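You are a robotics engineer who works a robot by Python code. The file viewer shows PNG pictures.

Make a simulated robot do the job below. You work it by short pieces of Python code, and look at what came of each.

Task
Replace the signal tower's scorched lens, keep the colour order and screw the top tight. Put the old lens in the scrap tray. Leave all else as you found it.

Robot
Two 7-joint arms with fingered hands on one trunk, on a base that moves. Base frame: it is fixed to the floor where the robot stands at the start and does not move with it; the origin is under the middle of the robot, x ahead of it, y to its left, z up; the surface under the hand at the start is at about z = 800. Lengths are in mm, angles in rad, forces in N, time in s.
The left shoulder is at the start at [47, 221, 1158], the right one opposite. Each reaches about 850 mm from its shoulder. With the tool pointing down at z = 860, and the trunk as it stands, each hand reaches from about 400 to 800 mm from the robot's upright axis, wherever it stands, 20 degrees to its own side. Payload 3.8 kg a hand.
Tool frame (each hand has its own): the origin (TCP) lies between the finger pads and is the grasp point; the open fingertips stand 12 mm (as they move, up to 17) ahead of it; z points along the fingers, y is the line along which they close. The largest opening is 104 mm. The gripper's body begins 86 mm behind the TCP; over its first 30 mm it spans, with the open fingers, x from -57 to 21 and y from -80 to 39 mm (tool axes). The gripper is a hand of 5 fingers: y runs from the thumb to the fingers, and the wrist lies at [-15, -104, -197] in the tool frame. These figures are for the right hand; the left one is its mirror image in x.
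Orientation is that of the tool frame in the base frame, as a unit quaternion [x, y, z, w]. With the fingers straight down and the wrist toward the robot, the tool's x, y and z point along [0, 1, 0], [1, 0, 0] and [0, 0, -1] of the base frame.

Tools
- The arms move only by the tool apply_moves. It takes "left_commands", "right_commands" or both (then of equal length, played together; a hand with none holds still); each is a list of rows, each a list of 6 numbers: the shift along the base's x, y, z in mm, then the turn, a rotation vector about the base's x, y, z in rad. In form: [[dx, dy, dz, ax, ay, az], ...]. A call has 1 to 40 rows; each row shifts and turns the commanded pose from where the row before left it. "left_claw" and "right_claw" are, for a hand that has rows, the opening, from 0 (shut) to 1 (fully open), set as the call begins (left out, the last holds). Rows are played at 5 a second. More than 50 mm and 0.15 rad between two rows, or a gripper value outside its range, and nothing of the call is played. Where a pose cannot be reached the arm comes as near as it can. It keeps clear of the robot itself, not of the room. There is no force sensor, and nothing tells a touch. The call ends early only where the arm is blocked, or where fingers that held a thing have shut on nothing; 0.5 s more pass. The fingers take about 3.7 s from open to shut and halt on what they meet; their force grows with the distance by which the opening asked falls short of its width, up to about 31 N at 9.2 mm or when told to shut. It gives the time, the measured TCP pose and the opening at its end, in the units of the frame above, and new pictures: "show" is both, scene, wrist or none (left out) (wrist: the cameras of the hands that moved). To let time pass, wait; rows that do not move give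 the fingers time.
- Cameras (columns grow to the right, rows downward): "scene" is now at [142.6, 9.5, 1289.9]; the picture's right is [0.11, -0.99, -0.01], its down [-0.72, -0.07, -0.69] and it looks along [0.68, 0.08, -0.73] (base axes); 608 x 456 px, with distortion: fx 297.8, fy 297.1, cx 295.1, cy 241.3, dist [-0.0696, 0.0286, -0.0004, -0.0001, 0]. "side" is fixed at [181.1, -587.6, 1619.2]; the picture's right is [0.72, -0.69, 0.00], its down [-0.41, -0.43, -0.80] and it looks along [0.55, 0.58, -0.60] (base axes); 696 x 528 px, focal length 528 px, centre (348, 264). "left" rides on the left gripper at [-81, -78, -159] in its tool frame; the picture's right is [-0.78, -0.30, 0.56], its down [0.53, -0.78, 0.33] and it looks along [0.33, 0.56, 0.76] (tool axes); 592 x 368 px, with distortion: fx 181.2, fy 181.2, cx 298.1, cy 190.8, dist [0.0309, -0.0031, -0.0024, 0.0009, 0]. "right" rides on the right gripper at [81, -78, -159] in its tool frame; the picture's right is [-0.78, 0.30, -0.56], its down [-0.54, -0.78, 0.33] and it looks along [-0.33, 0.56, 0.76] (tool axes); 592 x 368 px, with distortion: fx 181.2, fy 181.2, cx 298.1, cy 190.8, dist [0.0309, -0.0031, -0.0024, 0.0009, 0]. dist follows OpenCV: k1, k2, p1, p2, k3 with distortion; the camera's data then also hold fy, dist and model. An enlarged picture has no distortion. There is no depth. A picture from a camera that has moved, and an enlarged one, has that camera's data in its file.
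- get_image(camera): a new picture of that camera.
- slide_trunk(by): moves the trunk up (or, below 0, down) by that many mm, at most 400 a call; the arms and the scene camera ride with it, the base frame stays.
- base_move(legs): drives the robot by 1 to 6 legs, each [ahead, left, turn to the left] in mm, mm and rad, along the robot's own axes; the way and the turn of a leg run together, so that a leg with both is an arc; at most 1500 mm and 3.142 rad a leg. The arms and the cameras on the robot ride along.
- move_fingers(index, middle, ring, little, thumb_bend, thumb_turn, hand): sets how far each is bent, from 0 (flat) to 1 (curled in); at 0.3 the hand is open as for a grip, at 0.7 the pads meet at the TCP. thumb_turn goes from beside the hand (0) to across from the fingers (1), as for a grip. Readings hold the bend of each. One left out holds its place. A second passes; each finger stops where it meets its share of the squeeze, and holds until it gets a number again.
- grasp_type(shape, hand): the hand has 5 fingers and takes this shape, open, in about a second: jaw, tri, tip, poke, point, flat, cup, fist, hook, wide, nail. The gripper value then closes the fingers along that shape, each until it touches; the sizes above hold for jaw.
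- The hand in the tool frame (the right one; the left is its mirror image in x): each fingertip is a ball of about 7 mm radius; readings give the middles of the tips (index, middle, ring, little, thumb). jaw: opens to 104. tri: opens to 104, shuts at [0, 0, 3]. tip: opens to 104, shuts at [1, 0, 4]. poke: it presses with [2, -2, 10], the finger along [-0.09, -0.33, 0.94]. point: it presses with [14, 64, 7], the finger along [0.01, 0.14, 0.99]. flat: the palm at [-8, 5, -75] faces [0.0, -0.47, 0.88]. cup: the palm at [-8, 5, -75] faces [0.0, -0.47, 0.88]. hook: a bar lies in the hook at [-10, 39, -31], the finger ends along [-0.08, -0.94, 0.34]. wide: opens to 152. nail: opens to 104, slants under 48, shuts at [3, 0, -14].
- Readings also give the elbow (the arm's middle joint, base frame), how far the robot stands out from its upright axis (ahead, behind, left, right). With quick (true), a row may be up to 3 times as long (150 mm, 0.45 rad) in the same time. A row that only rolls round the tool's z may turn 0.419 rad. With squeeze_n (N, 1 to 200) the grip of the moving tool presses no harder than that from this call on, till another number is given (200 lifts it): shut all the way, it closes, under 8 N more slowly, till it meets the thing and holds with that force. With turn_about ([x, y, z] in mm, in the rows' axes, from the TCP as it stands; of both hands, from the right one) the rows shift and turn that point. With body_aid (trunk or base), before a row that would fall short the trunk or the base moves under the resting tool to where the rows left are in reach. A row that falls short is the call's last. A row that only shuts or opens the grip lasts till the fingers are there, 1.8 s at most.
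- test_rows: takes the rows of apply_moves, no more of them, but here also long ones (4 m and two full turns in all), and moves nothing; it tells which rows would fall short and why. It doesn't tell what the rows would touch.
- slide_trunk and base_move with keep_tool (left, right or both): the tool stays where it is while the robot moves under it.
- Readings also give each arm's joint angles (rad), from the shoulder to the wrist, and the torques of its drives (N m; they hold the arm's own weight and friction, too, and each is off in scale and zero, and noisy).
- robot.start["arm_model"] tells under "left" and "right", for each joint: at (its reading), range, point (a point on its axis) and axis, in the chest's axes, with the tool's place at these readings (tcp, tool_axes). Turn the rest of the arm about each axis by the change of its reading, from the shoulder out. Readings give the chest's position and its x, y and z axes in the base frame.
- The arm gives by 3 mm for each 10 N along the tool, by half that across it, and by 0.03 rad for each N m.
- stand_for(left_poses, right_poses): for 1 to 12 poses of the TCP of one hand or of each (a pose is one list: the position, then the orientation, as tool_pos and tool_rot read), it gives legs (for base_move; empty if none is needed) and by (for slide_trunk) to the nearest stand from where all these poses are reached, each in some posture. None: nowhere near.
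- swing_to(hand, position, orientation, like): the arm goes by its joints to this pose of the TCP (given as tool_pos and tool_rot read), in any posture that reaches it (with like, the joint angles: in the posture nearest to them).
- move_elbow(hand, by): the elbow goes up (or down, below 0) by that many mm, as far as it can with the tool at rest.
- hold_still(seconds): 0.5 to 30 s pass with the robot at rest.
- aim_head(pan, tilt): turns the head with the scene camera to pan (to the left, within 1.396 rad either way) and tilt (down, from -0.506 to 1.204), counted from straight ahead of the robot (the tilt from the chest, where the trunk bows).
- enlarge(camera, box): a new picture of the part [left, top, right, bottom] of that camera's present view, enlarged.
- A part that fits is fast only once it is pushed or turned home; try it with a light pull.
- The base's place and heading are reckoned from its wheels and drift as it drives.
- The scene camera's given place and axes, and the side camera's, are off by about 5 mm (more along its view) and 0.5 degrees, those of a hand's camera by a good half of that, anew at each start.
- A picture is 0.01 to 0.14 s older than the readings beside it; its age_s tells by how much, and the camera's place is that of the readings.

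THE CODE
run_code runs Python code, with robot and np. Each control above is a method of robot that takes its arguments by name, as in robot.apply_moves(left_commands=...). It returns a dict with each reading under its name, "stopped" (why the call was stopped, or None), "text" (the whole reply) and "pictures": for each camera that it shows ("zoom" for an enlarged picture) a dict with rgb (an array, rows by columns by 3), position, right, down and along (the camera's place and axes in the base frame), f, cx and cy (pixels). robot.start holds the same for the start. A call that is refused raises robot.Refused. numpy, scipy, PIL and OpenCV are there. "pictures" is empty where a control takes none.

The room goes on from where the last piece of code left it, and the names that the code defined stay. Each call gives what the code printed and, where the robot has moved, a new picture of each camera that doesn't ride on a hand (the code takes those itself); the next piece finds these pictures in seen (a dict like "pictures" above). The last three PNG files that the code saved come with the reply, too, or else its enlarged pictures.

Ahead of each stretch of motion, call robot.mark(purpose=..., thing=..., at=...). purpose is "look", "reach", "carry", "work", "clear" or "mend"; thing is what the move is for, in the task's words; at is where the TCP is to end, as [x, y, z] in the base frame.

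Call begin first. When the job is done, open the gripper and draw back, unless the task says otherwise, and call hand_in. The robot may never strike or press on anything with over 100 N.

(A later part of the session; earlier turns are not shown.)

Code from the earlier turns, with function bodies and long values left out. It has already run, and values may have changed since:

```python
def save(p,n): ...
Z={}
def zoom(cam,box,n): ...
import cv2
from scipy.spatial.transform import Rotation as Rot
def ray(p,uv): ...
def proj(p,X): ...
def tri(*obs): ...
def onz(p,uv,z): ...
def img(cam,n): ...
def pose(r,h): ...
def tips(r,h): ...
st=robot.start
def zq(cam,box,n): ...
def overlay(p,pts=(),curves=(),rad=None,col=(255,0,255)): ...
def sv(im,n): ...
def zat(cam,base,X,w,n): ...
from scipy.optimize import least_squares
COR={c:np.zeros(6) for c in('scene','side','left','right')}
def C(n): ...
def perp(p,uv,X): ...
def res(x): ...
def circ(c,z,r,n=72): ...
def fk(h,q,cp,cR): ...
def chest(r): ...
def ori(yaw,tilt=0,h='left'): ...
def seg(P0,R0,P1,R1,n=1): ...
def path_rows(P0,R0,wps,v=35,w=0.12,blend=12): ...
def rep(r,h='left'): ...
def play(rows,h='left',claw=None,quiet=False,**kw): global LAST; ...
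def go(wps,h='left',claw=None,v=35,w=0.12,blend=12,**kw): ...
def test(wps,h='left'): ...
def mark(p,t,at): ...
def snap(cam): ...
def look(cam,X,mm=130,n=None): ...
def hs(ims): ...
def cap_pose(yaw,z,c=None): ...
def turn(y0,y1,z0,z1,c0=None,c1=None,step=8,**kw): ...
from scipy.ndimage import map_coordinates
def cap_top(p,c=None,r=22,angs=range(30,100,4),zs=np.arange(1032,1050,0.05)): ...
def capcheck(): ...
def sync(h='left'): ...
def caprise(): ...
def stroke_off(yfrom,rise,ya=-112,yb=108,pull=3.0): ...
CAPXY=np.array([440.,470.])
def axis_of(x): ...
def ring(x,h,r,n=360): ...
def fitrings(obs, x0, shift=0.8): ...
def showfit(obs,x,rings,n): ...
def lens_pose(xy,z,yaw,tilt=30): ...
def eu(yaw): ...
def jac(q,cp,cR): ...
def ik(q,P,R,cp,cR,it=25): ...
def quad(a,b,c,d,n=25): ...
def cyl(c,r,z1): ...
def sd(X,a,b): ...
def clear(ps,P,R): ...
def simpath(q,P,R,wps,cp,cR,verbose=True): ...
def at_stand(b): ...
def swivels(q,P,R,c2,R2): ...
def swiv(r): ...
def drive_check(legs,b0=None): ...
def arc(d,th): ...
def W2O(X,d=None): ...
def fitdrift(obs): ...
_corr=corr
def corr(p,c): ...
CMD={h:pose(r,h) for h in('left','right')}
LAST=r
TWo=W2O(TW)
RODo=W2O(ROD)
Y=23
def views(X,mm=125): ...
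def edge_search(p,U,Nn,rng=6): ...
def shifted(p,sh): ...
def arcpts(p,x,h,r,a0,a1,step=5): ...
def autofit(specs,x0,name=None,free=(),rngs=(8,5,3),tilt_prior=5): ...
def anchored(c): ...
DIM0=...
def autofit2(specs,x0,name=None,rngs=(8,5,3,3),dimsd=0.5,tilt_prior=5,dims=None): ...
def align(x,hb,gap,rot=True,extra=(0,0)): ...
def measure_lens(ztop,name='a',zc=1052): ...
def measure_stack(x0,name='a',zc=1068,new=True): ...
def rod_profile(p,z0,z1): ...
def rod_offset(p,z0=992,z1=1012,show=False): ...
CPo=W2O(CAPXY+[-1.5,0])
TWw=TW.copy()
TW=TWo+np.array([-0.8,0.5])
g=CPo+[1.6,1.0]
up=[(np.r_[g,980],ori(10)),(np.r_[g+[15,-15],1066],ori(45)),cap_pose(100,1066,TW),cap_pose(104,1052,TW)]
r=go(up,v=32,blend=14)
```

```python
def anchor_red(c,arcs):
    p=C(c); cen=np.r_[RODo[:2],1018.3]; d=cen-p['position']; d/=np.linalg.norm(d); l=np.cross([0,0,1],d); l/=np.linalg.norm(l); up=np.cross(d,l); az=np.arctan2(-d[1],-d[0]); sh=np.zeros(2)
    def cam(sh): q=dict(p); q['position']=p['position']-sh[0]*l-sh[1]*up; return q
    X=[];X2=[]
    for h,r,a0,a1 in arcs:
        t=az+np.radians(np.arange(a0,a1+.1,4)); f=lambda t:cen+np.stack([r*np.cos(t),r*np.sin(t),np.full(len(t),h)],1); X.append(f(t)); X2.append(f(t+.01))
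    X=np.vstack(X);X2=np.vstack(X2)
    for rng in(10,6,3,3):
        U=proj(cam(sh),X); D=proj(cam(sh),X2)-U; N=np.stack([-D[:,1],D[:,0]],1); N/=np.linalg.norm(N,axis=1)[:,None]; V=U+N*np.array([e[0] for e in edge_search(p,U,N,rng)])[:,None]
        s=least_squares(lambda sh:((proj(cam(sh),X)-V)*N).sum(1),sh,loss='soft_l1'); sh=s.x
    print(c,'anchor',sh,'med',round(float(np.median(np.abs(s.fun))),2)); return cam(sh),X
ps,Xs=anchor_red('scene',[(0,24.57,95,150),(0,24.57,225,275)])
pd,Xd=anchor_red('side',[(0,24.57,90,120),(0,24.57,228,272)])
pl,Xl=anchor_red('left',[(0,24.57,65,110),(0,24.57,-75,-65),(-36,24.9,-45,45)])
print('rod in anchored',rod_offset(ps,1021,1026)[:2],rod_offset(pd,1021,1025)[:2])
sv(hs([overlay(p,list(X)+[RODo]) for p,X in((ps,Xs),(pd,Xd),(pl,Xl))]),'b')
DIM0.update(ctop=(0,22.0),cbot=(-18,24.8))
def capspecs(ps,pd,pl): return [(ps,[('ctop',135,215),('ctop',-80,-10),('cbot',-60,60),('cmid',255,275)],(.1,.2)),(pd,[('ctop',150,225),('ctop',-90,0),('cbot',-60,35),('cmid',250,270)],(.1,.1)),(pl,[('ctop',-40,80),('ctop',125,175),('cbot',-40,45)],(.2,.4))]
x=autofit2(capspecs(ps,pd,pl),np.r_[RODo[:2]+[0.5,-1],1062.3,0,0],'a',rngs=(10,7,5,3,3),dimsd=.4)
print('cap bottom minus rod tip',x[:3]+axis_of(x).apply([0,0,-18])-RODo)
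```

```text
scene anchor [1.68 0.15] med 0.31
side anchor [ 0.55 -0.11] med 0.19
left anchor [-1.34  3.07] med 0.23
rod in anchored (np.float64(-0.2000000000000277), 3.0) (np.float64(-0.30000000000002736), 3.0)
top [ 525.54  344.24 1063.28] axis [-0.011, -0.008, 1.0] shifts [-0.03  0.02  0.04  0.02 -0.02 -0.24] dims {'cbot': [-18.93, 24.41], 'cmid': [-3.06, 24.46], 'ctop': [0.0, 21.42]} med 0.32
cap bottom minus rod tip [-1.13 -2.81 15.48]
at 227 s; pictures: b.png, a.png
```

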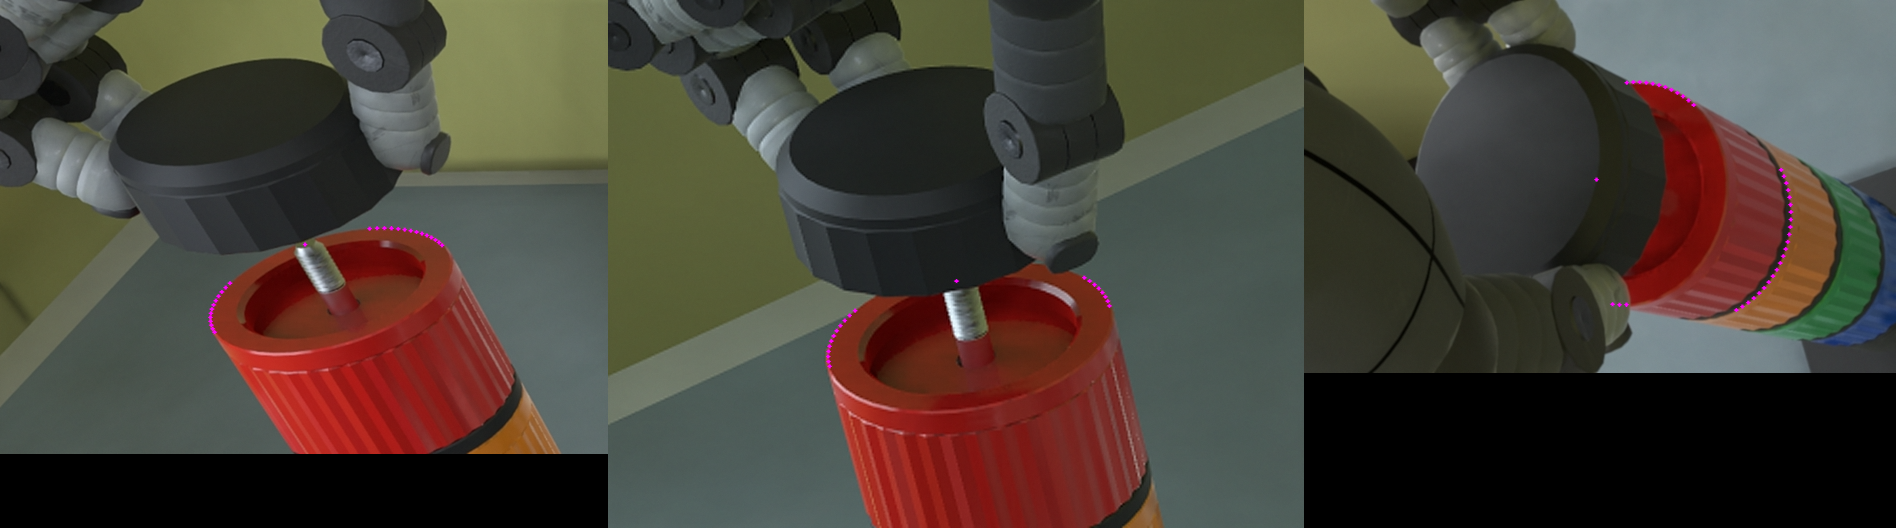

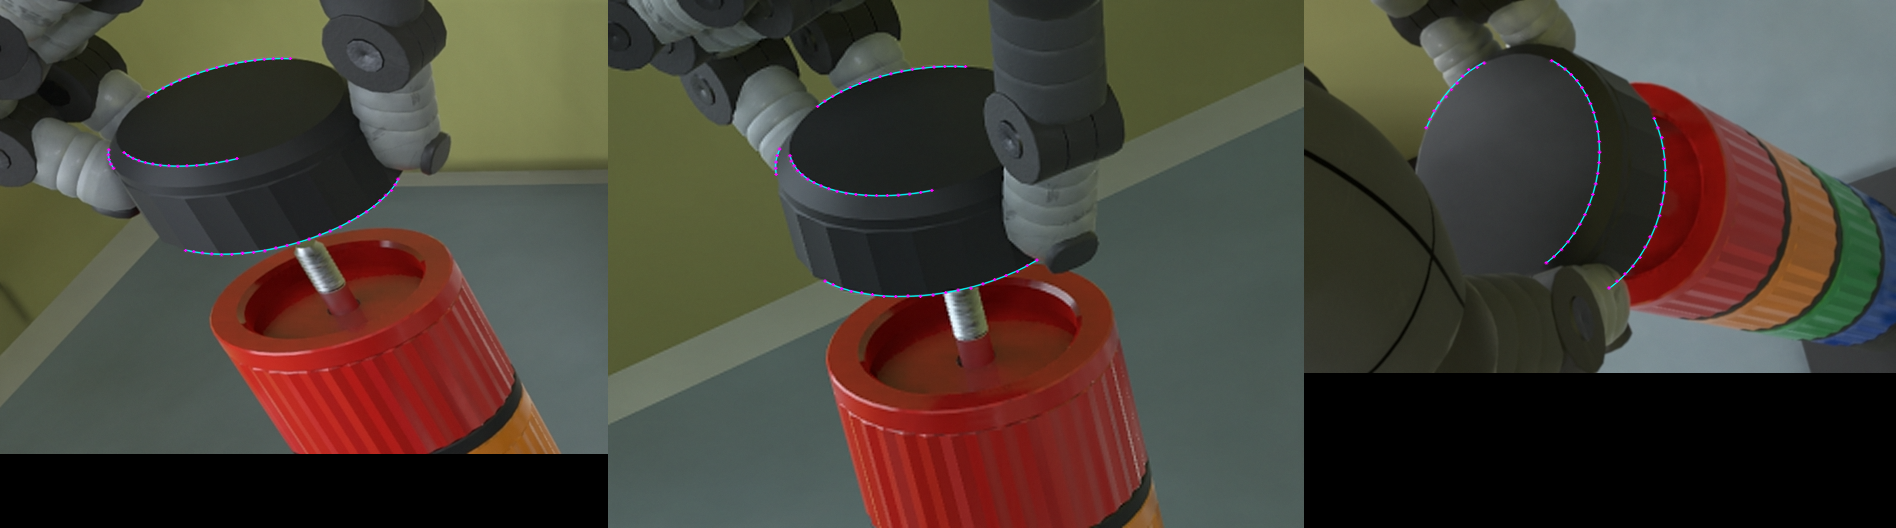

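```python
r=go([align(x,-18.3,2.5,rot=False,extra=(0.2,-0.3))],v=5)
def measure_cap(ztop,xy=None,zc=1030):
    for c in('scene','side','left'): look(c,np.r_[TWo,zc],125)
    ps,Xs=anchor_red('scene',[(0,24.57,90,120),(0,24.57,240,275)])
    pd,Xd=anchor_red('side',[(0,24.57,85,100),(0,24.57,245,275)])
    pl,Xl=anchor_red('left',[(0,24.57,65,85),(-36,24.9,-50,50)])
    print('rod in anchored',rod_offset(ps,1016,1019)[:2],rod_offset(pd,1015,1017)[:2])
    sv(hs([overlay(p,list(X)+[RODo]) for p,X in((ps,Xs),(pd,Xd),(pl,Xl))]),'b')
    x=autofit2(capspecs(ps,pd,pl),np.r_[RODo[:2] if xy is None else xy,ztop,0,0],'a',rngs=(10,7,5,3,3),dimsd=.4)
    print('cap bottom minus rod tip',x[:3]+axis_of(x).apply([0,0,-18.3])-RODo); return x
DIM0.update(ctop=(0,21.6),cbot=(-18.4,24.6))
x=measure_cap(1050.6)
```

```text
t 227.8 stop None P [ 527.8  349.9 1044.8] err [-0.   -0.84 -0.52] rot err deg [0.21 0.14 0.14] w 34.6
  q [-0.609, 2.447, 0.593, 1.55, 1.74, -1.738, 2.33] tq [13.6, 4.9, 5.7, -3.59, -0.54, -0.55, -0.04] elbow [246.8, 373.1, 1315.8]
  tips [[-8.5, 25.1, 4.1], [7.8, 27.3, 4.5], [25.1, -3.9, -64.5], [36.7, -6.7, -70.6], [0.4, -28.4, 2.9]] chest [17.3, -15.8, 1163.5]
  ! left joints allow a turn about the tool's z of [4.363, -0.873]
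scene anchor [1.45 0.09] med 0.21
side anchor [0.43 0.04] med 0.25
left anchor [-0.18  1.43] med 0.02
rod in anchored (np.float64(-0.050000000000028244), 2.95) (np.float64(-0.2000000000000277), 2.9)
top [ 525.65  347.19 1050.29] axis [-0.012, -0.008, 1.0] shifts [-0.01  0.29  0.05 -0.07 -0.03 -0.28] dims {'cbot': [-18.86, 24.58], 'cmid': [-3.18, 24.55], 'ctop': [0.0, 21.45]} med 0.29
cap bottom minus rod tip [-1.    0.14  2.19]
at 228 s; pictures: scene, side, b.png, a.png
```

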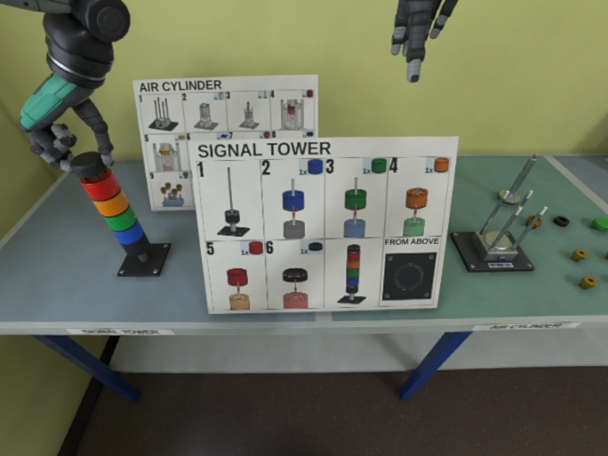

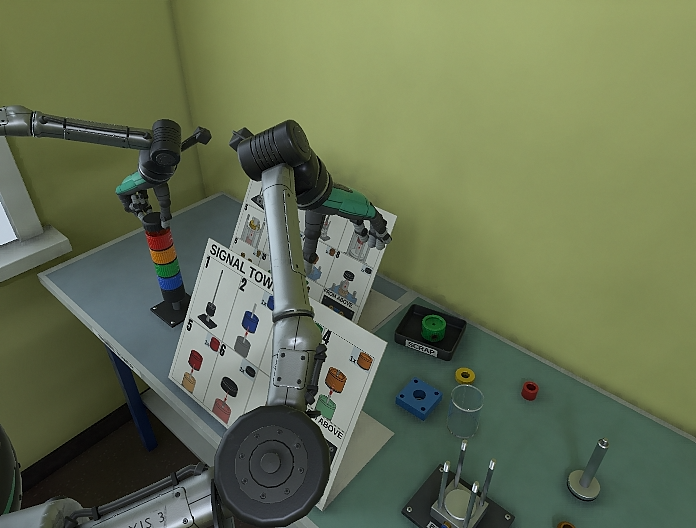

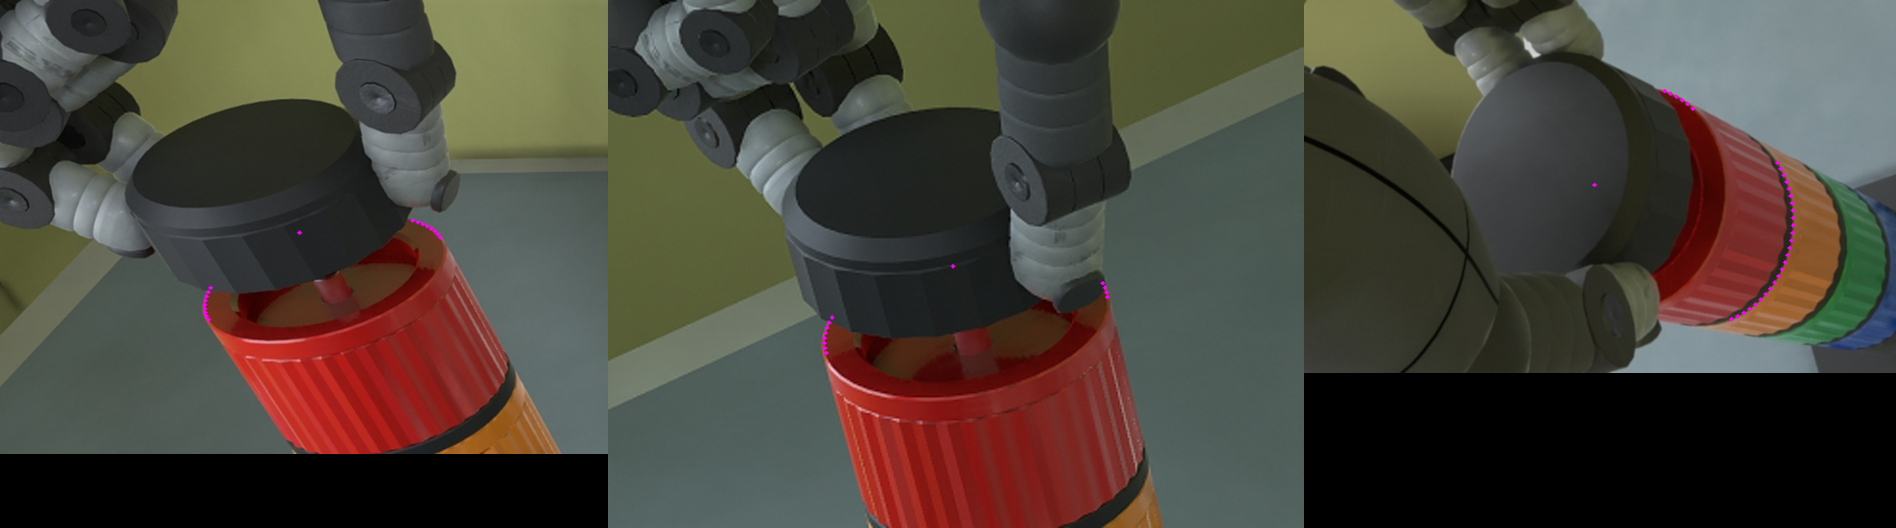

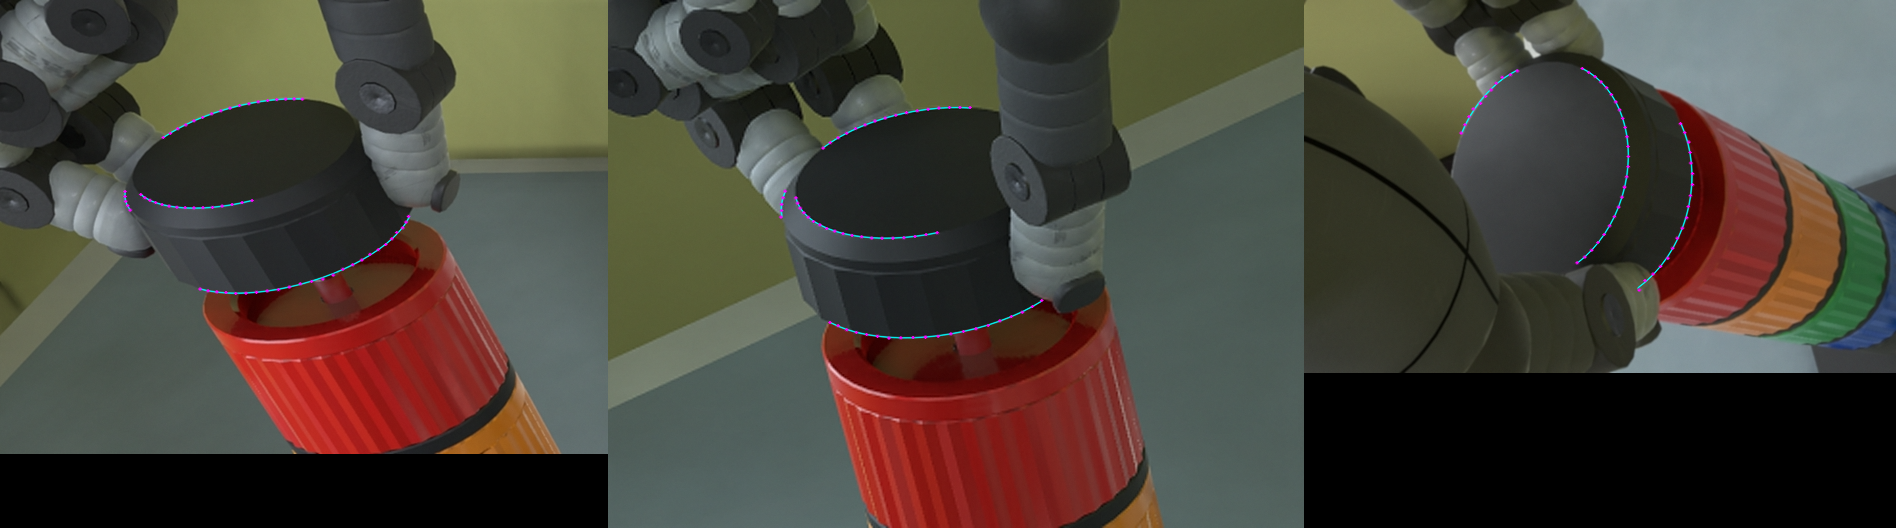

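```python
r=play([[1.1,0.05,-0.8,-0.006,0.009,0],[0,0,-1.4,0,0,0],[0,0,-2,0,0,0],[0,0,-2,0,0,0],[0,0,-2,0,0,0],[0,0,-1.5,0,0,0],[0,0,-1,0,0,0]])
print('rise',caprise() if False else None)
def caprise(angs=range(55,105,4)):
    zq('side',[115,210,215,285],'sidec'); a=_corr(Z['sidec'],COR['side']); b=_corr(Z['d1'],COR['side'])
    d=cap_top(a,TWw,angs=angs)-cap_top(b,TWw,angs=angs); return round(float(np.median(d)),2)
print('rise',caprise())
ims=[look(c,np.r_[TWo,1025],120)['rgb'] for c in('scene','side','left')]; sv(hs(ims),'a')
```

```text
t 229.5 stop None P [ 528.9  350.2 1034.9] err [-0.   -0.59  0.28] rot err deg [0.16 0.04 0.25] w 34.5
  q [-0.63, 2.447, 0.592, 1.539, 1.742, -1.723, 2.327] tq [12.28, 4.9, 5.13, -3.28, -0.29, -0.56, -0.1] elbow [252.0, 374.4, 1315.0]
  tips [[-7.2, 24.8, 3.8], [7.8, 27.3, 4.5], [25.1, -3.9, -64.5], [36.7, -6.7, -70.6], [-1.6, -28.6, 2.8]] chest [16.9, -16.1, 1163.6]
  ! left joints allow a turn about the tool's z of [4.363, -0.873]
rise None
rise 4.05
at 230 s; pictures: scene, side, a.png
```

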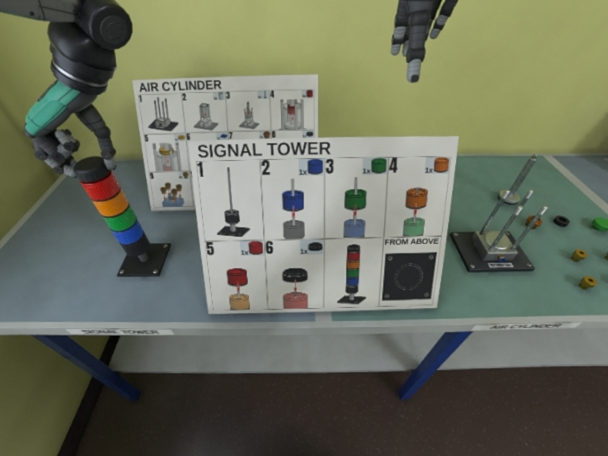

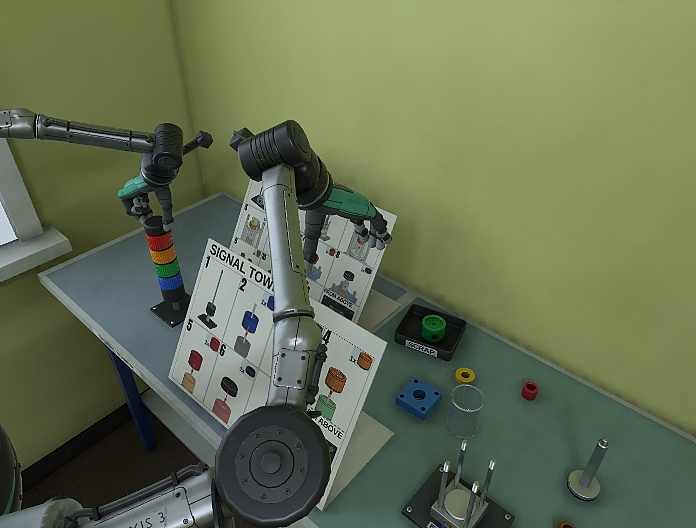

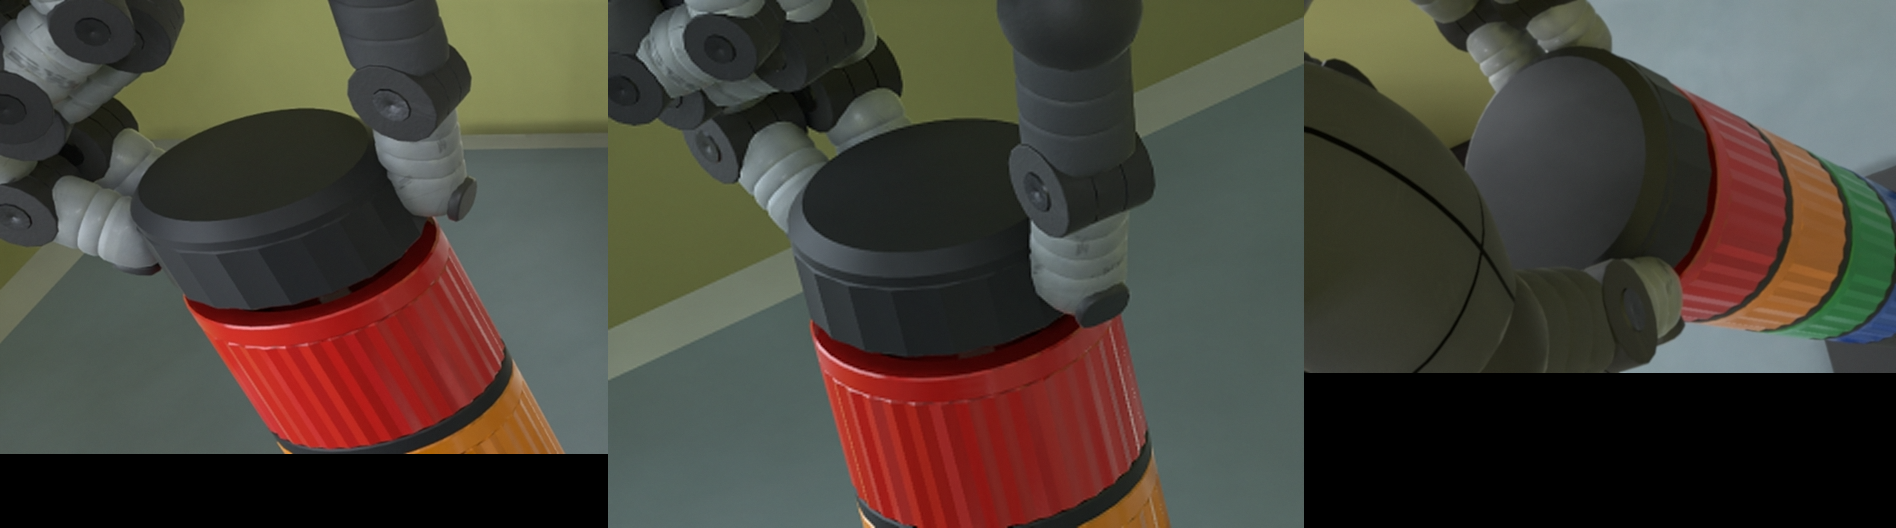

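```python
A0=pose(st,'left')[1].inv().apply(np.stack([Z['l0']['right'],Z['l0']['down'],Z['l0']['along']]))
def toolcam(p):
    q=dict(p); q['position']=np.array([-81,-78.2,-159.3]); q['right'],q['down'],q['along']=A0; return _corr(q,COR['left'])
def cap_in_hand(p,ztop,pts,r=21.6):
    q=toolcam(p); X=np.array([onz(q,uv,ztop)[:2] for uv in pts])
    s=least_squares(lambda c:np.linalg.norm(X-c[:2],axis=1)-c[2],[0,0,r]); return s.x
for zt in(-4,-5,-6,-7): print(zt,cap_in_hand(Z['left'],zt,[(341,155),(327,90),(265,56),(190,98),(163,165),(320,228),(290,262)]))
q=toolcam(Z['l105']); im=overlay(dict(q,rgb=cv2.resize(np.asarray(q['rgb'])[180:270,240:360],None,fx=6,fy=6,interpolation=cv2.INTER_CUBIC),f=q['f']*6,fy=q['f']*6,cx=(q['cx']-240+.5)*6-.5,cy=(q['cy']-180+.5)*6-.5),[],[circ([0,-1.5],-5.5,21.6)])
sv(hs([im,overlay(toolcam(Z['left']),[],[circ([0,-1.5],-5.5,21.6)])]),'a')
```

```text
-4 [ 3.61  0.38 21.47]
-5 [ 3.05 -0.15 21.33]
-6 [ 2.49 -0.68 21.19]
-7 [ 1.92 -1.22 21.05]
at 230 s; pictures: a.png
```

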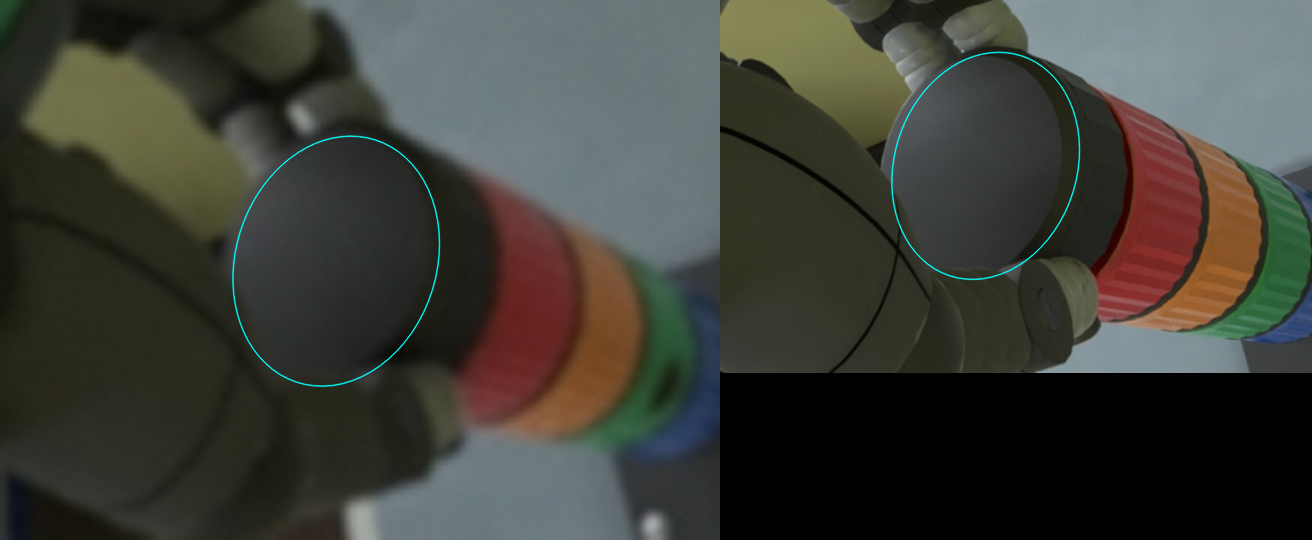

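```python
CC=np.array([526.5,348.7])
def spin(deg,dz,step=8.4,**kw):
    n=int(np.ceil(abs(deg)/step)); wt=np.r_[.4,np.ones(max(n-1,0)),.6]; t=np.cumsum(wt)/wt.sum()
    P0,R0=CMD['left']; P,R=P0,R0; c=np.r_[CC,P0[2]]; rows=[]
    for u in t:
        D=Rot.from_euler('z',deg*u,degrees=True); p,r=c+D.apply(P0-c)+[0,0,dz*u],D*R0; rows+=seg(P,R,p,r); P,R=p,r
    return play(rows,**kw)
mark('work','top of the signal tower',np.r_[CC,1033.4])
r=spin(-218,-1.2,step=7.5)
print('rise',caprise(range(105,140,4)),caprise(range(20,45,4)),caprise())
ims=[look(c,np.r_[TWo,1025],120)['rgb'] for c in('scene','side','left')]; sv(hs(ims),'a')
```

```text
t 236.1 stop None P [ 525.1  349.8 1034.9] err [1.78 1.26 1.48] rot err deg [-0.48 -0.21 -0.13] w 33.5
  q [-0.892, 2.236, 0.815, 1.019, 2.609, -1.744, -1.962] tq [14.59, 5.68, 6.43, -2.97, 0.71, -0.2, -0.1] elbow [246.6, 417.1, 1245.2]
  tips [[-9.1, 25.0, 3.8], [7.8, 27.3, 4.5], [25.1, -3.9, -64.5], [36.7, -6.7, -70.6], [-1.6, -28.6, 2.8]] chest [17.2, -15.6, 1163.5]
  ! left joints allow a turn about the tool's z of [0.873, -4.712]
rise 3.55 3.35 0.95
at 236 s; pictures: scene, side, a.png
```

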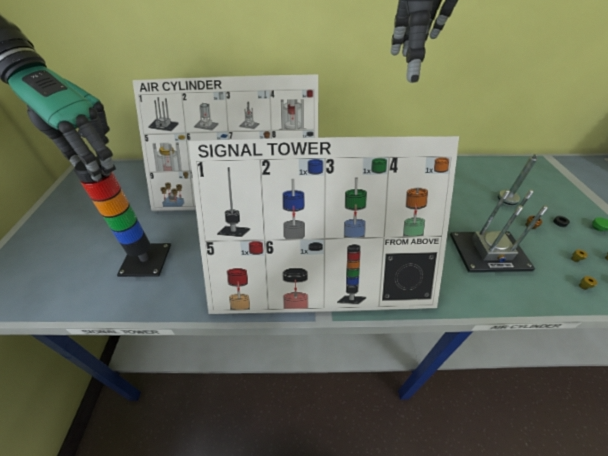

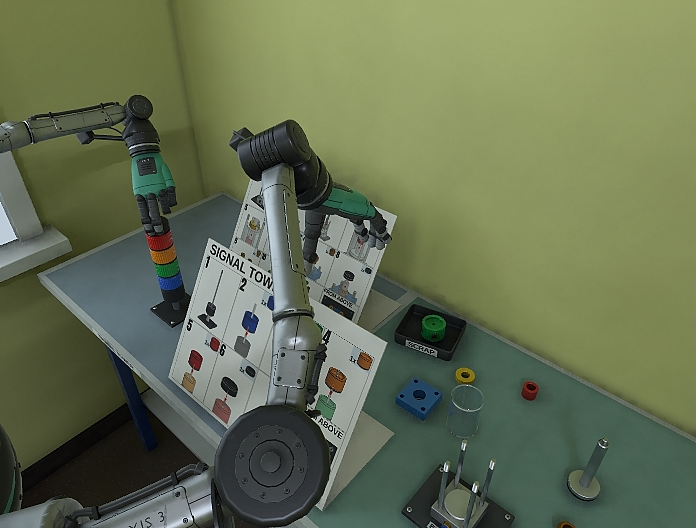

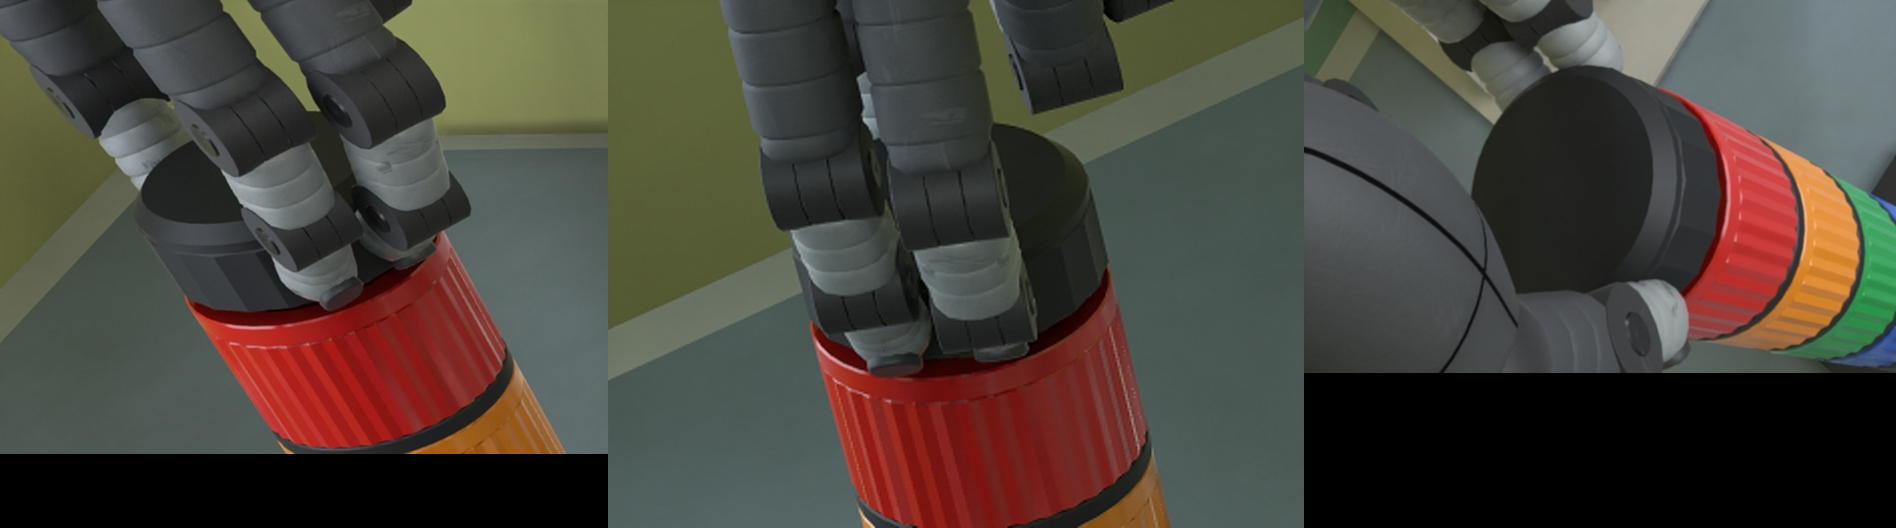

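```python
OFF=(0.3,-0.8,0); TW=np.array([526.4,348.3]); CC=TW.copy()
def windback(yfrom,yto,rise):
    play([[0]*6],claw=0.62,quiet=True); e1=pose(LAST,'left')[0]-CMD['left'][0]; z=CMD['left'][0][2]
    r=turn(yfrom,yto,z,1031+rise,step=8.3,quiet=True); assert not r['stopped']
    e2=pose(LAST,'left')[0]-CMD['left'][0]; nr=caprise(); print('free errs',e1,e2,'RISE',nr); return nr
def stroke_on(rise,ya=106,yb=-114):
    play([[0]*6],claw=0.0,quiet=True)
    r=turn(ya,yb,CMD['left'][0][2],1031+rise-(ya-yb)/360-0.3,step=8.3,quiet=True); assert not r['stopped']; print('w',r['left_grip_width'],'err',pose(r,'left')[0]-CMD['left'][0])
exp=3.42
for i in range(3):
    mark('work','top of the signal tower',cap_pose(-114,1030+exp)[0])
    rise=windback(-114,106,exp)
    if abs(rise-exp)>0.2: break
    stroke_on(rise); exp=rise-0.61
print(exp)
ims=[look(c,np.r_[TWo,1025],120)['rgb'] for c in('scene','side','left')]; sv(hs(ims),'a')
```

```text
free errs [2.08 1.46 1.98] [ 0.53 -1.05 -0.62] RISE 3.4
w 34.1 err [ 1.7   0.41 -0.19]
free errs [ 0.4  -0.89  1.11] [0.13 0.35 0.91] RISE 2.8
w 35.2 err [ 2.   -0.89 -0.09]
free errs [-0.6  -0.59  0.91] [-0.67  0.15  0.91] RISE 2.2
w 33.3 err [ 0.1  -0.39  0.51]
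1.5900000000000003
at 283 s; pictures: scene, side, a.png
```

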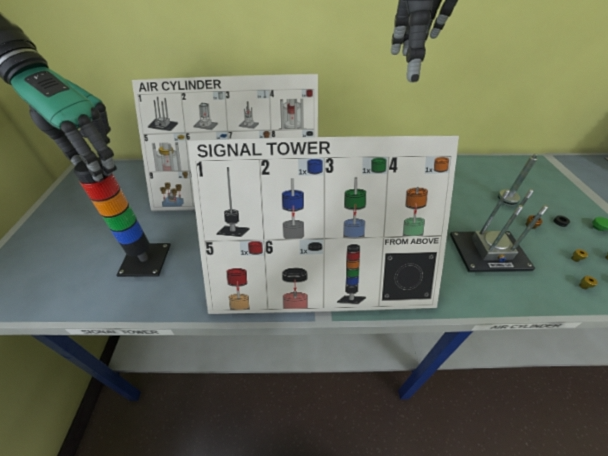

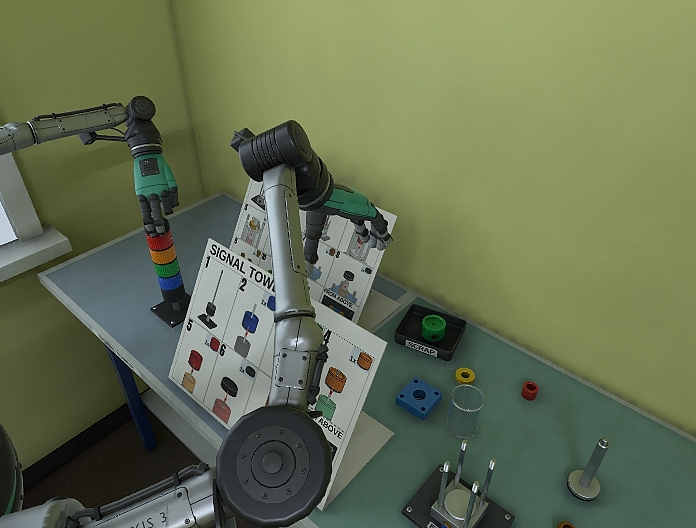

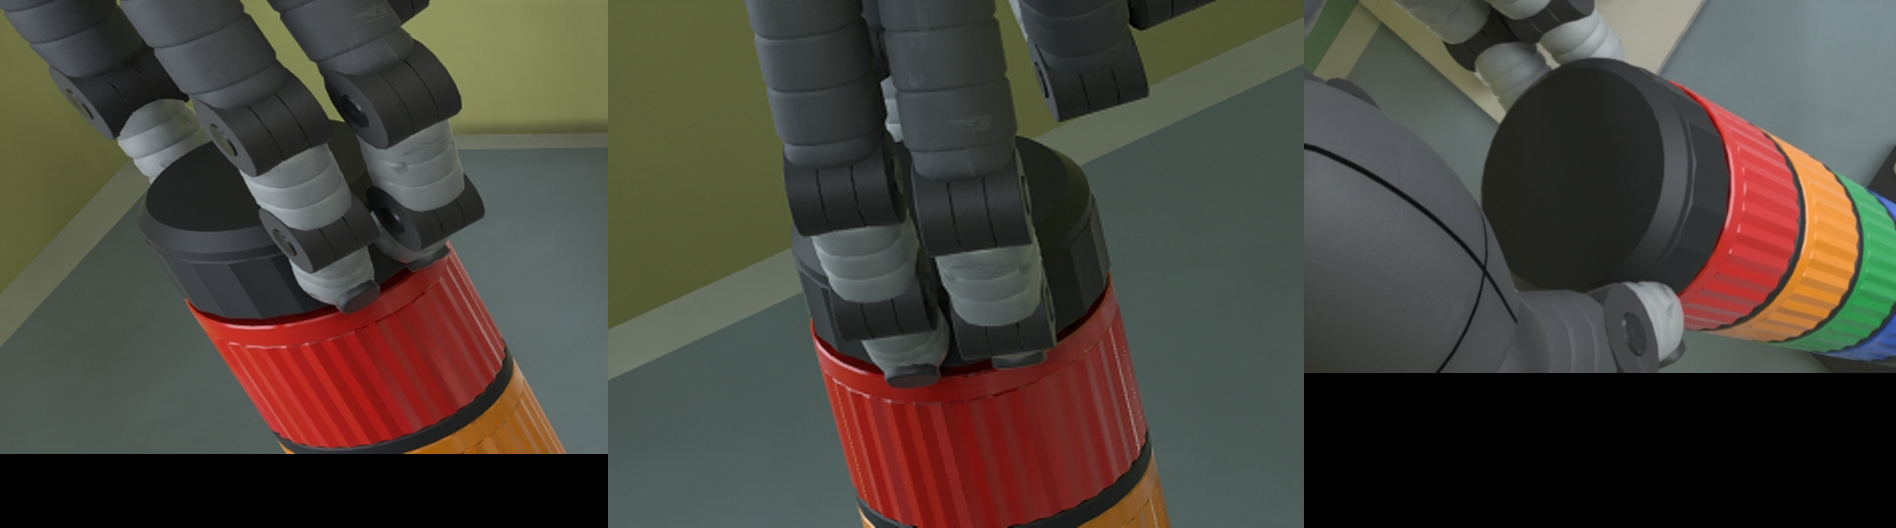

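```python
for i in range(2):
    mark('work','top of the signal tower',cap_pose(-114,1030+exp)[0])
    rise=windback(-114,106,exp)
    assert abs(rise-exp)<0.2
    stroke_on(rise); exp=rise-0.61
mark('work','top of the signal tower',cap_pose(-40,1031)[0])
rise=windback(-114,106,exp)
r=play([[0]*6],claw=0.0)
ims=[look(c,np.r_[TWo,1025],120)['rgb'] for c in('scene','side','left')]; sv(hs(ims),'a')
```

```text
free errs [1.   1.91 2.41] [-0.87  0.85  2.91] RISE 1.6
w 35.4 err [1.1  0.21 1.21]
free errs [-1.2   1.81  2.61] [0.33 1.05 2.51] RISE 0.95
w 34.8 err [ 1.7  -0.19  2.16]
free errs [-0.8   1.11  2.06] [-0.87 -0.45  3.06] RISE 0.35
t 323.8 stop None P [ 525.9  349.1 1034.1] err [-0.57 -0.05  2.76] rot err deg [ 0.13 -0.1  -0.26] w 36.0
  q [-0.625, 2.443, 0.59, 1.56, 1.744, -1.728, 2.372] tq [13.44, 4.77, 5.73, -3.42, -0.41, -0.65, -0.03] elbow [248.6, 371.8, 1315.7]
  tips [[-8.6, 26.4, 4.0], [9.2, 27.1, 3.9], [24.6, -7.3, -60.5], [35.5, -8.7, -66.1], [-0.2, -29.8, 2.8]] chest [16.6, -15.3, 1163.8]
  ! left joints allow a turn about the tool's z of [4.538, -0.873]
at 324 s; pictures: scene, side, a.png
```

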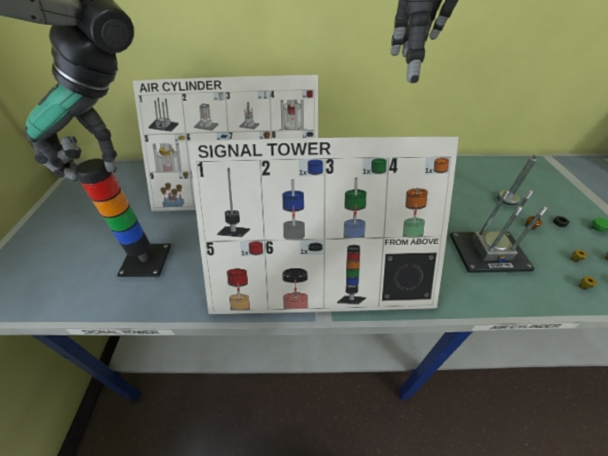

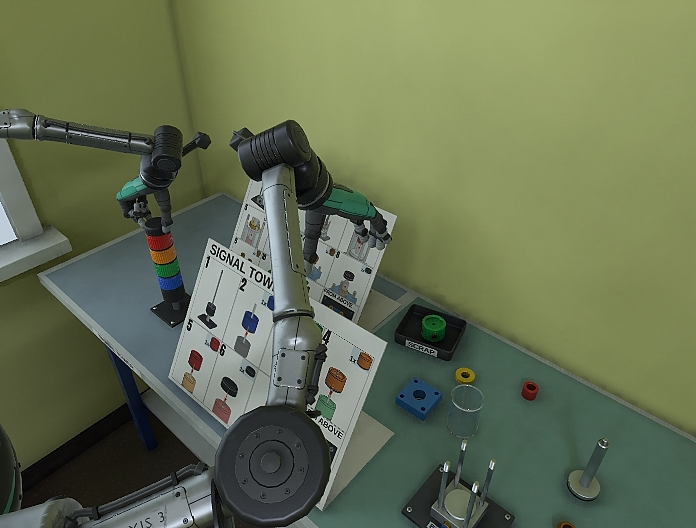

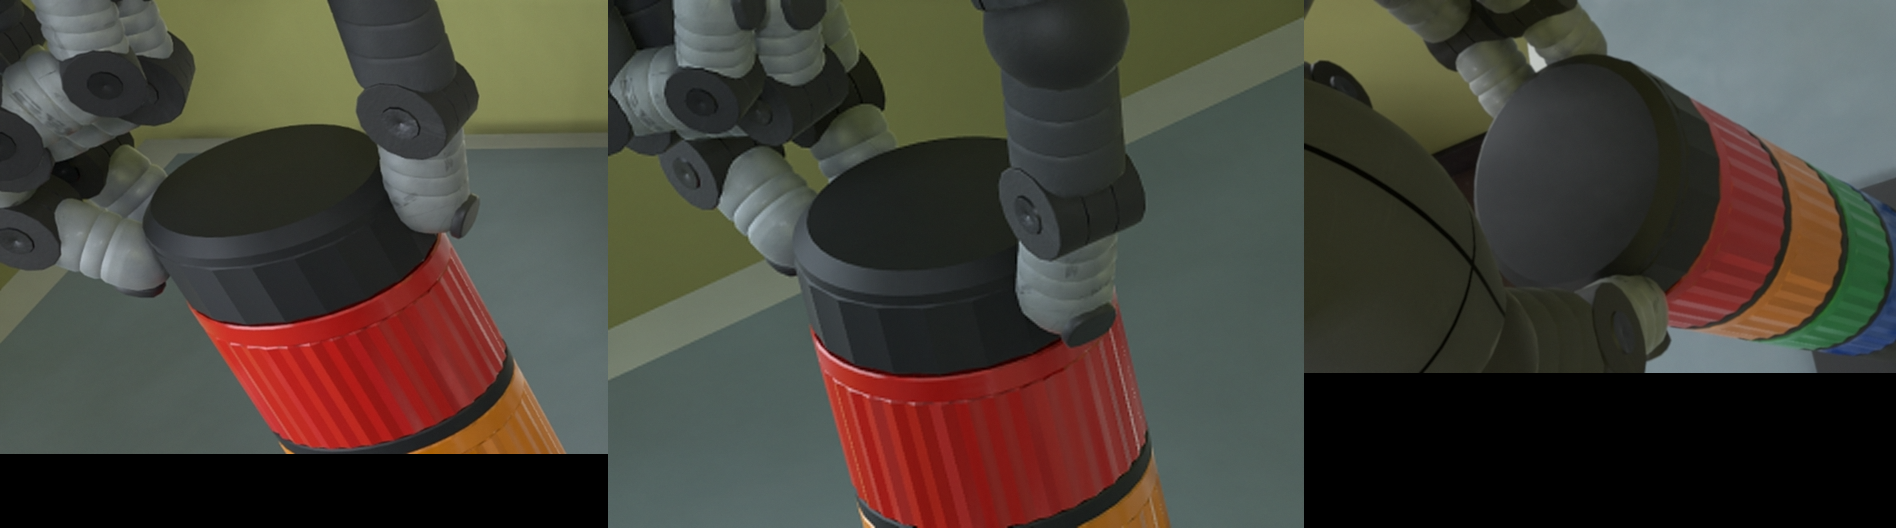

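```python
def unwrap(p=None):
    if p is None: zq('side',[115,210,215,285],'sidec'); p=Z['sidec']
    p=_corr(p,COR['side']); a=np.radians(np.arange(185,315,0.125)); zs=np.arange(1036,1004,-.4)
    X=np.stack([np.tile(TWw[0]+24.8*np.cos(a),len(zs)),np.tile(TWw[1]+24.8*np.sin(a),len(zs)),np.repeat(zs,len(a))],1); U=proj(p,X); im=np.asarray(p['rgb']).astype(float)
    o=np.stack([map_coordinates(im[:,:,c],[U[:,1],U[:,0]],order=1) for c in range(3)],1).reshape(len(zs),len(a),3)
    o[:44]=(o[:44]-15)*6; o[44:]*=1.6
    return np.clip(o,0,255).astype('uint8')
UW=[unwrap(Z['d1']),unwrap()]
r=spin(-118,-0.5,step=8.3); UW.append(unwrap())
r=spin(-14,0,step=4); UW.append(unwrap())
print('rise',caprise())
sv(np.vstack(UW),'b')
ims=[look(c,np.r_[TWo,1025],120)['rgb'] for c in('scene','side','left')]; sv(hs(ims),'a')
```

```text
t 327.4 stop None P [ 527.1  350.5 1033. ] err [-0.02  2.66  2.16] rot err deg [ 0.04 -0.41 -0.02] w 34.7
  q [-0.194, 1.71, 0.449, 1.89, 1.59, -1.007, 0.237] tq [7.93, 9.91, 7.91, 0.64, 0.66, 0.6, -0.05] elbow [115.0, 492.7, 1200.1]
  tips [[-10.0, 26.2, 4.0], [10.3, 27.3, 3.9], [25.6, -4.2, -65.8], [36.5, -5.5, -71.0], [0.7, -29.3, 3.1]] chest [17.0, -15.0, 1163.4]
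  ! left joints allow a turn about the tool's z of [2.443, -2.967]
t 328.9 stop None P [ 527.2  350.4 1033.2] err [0.21 2.72 2.36] rot err deg [-0.17 -0.38  0.01] w 35.0
  q [-0.243, 1.731, 0.476, 1.799, 1.827, -0.986, -0.145] tq [8.69, 10.27, 9.0, 0.52, 1.0, 0.38, 0.01] elbow [119.7, 486.4, 1206.5]
  tips [[-9.3, 26.9, 4.6], [10.0, 26.1, 3.6], [25.6, -4.2, -65.8], [36.5, -5.5, -71.0], [-0.2, -28.7, 2.8]] chest [16.9, -15.3, 1162.7]
  ! left joints allow a turn about the tool's z of [2.269, -3.142]
rise 0.0
at 329 s; pictures: scene, side, b.png, a.png
```

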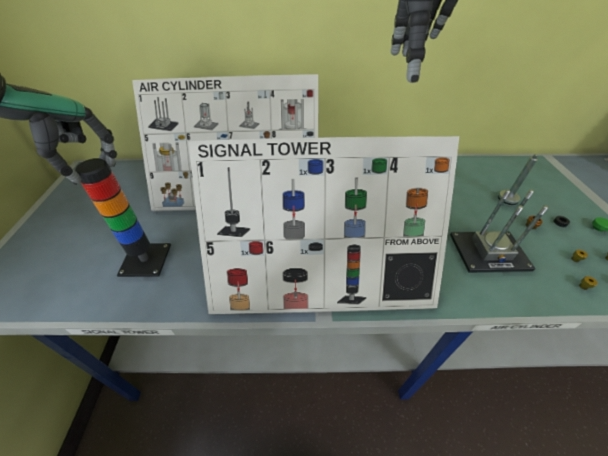

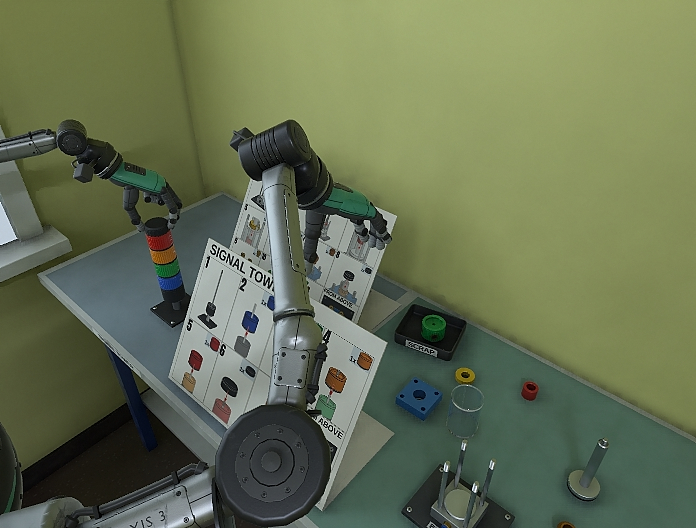

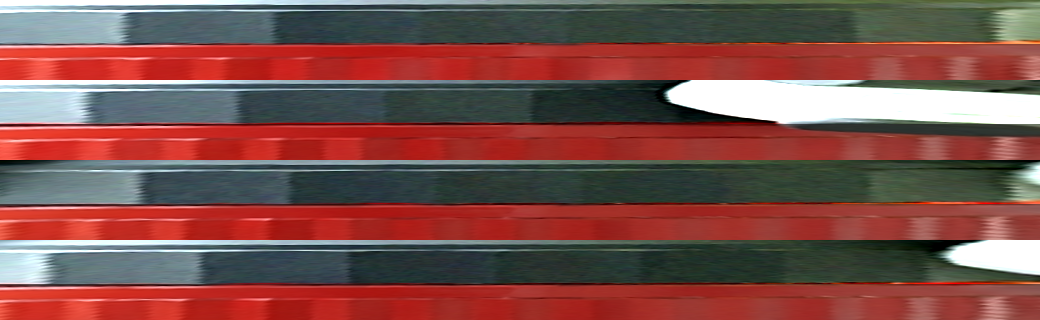

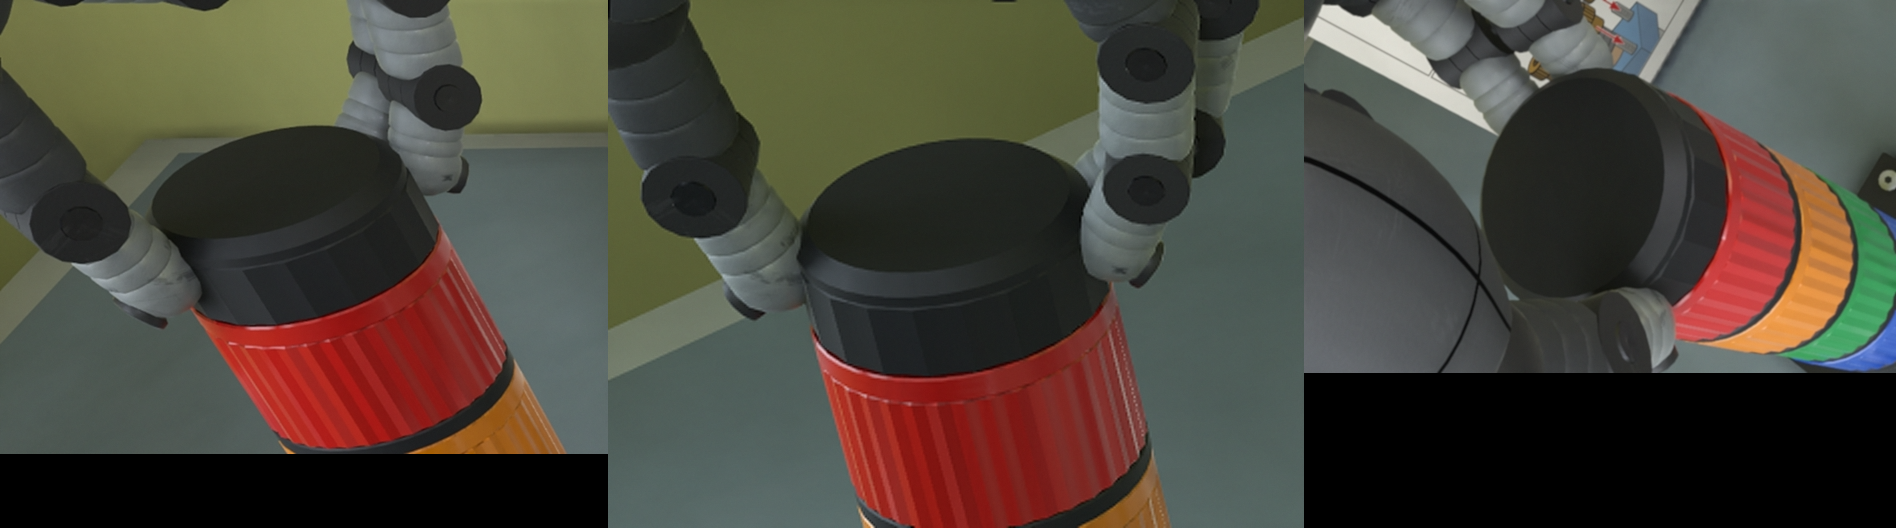

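```python
r=spin(-12,0,step=3); UW.append(unwrap())
print('rise',caprise())
sv(np.vstack(UW),'b')
ims=[look(c,np.r_[TWo,1025],120)['rgb'] for c in('scene','side','left')]; sv(hs(ims),'a')
```

```text
t 330.2 stop None P [ 527.3  350.2 1033.1] err [0.45 2.63 2.26] rot err deg [-0.21 -0.1  -0.05] w 35.0
  q [-0.319, 1.778, 0.517, 1.709, 2.039, -1.009, -0.466] tq [8.49, 10.39, 8.33, 0.68, 1.09, -0.44, -0.01] elbow [126.9, 483.7, 1215.3]
  tips [[-8.7, 26.5, 4.2], [10.0, 26.1, 3.6], [25.6, -4.2, -65.8], [36.5, -5.5, -71.0], [-0.2, -28.7, 2.8]] chest [17.8, -15.4, 1163.7]
  ! left joints allow a turn about the tool's z of [2.094, -3.491]
rise -0.05
at 330 s; pictures: scene, side, b.png, a.png
```

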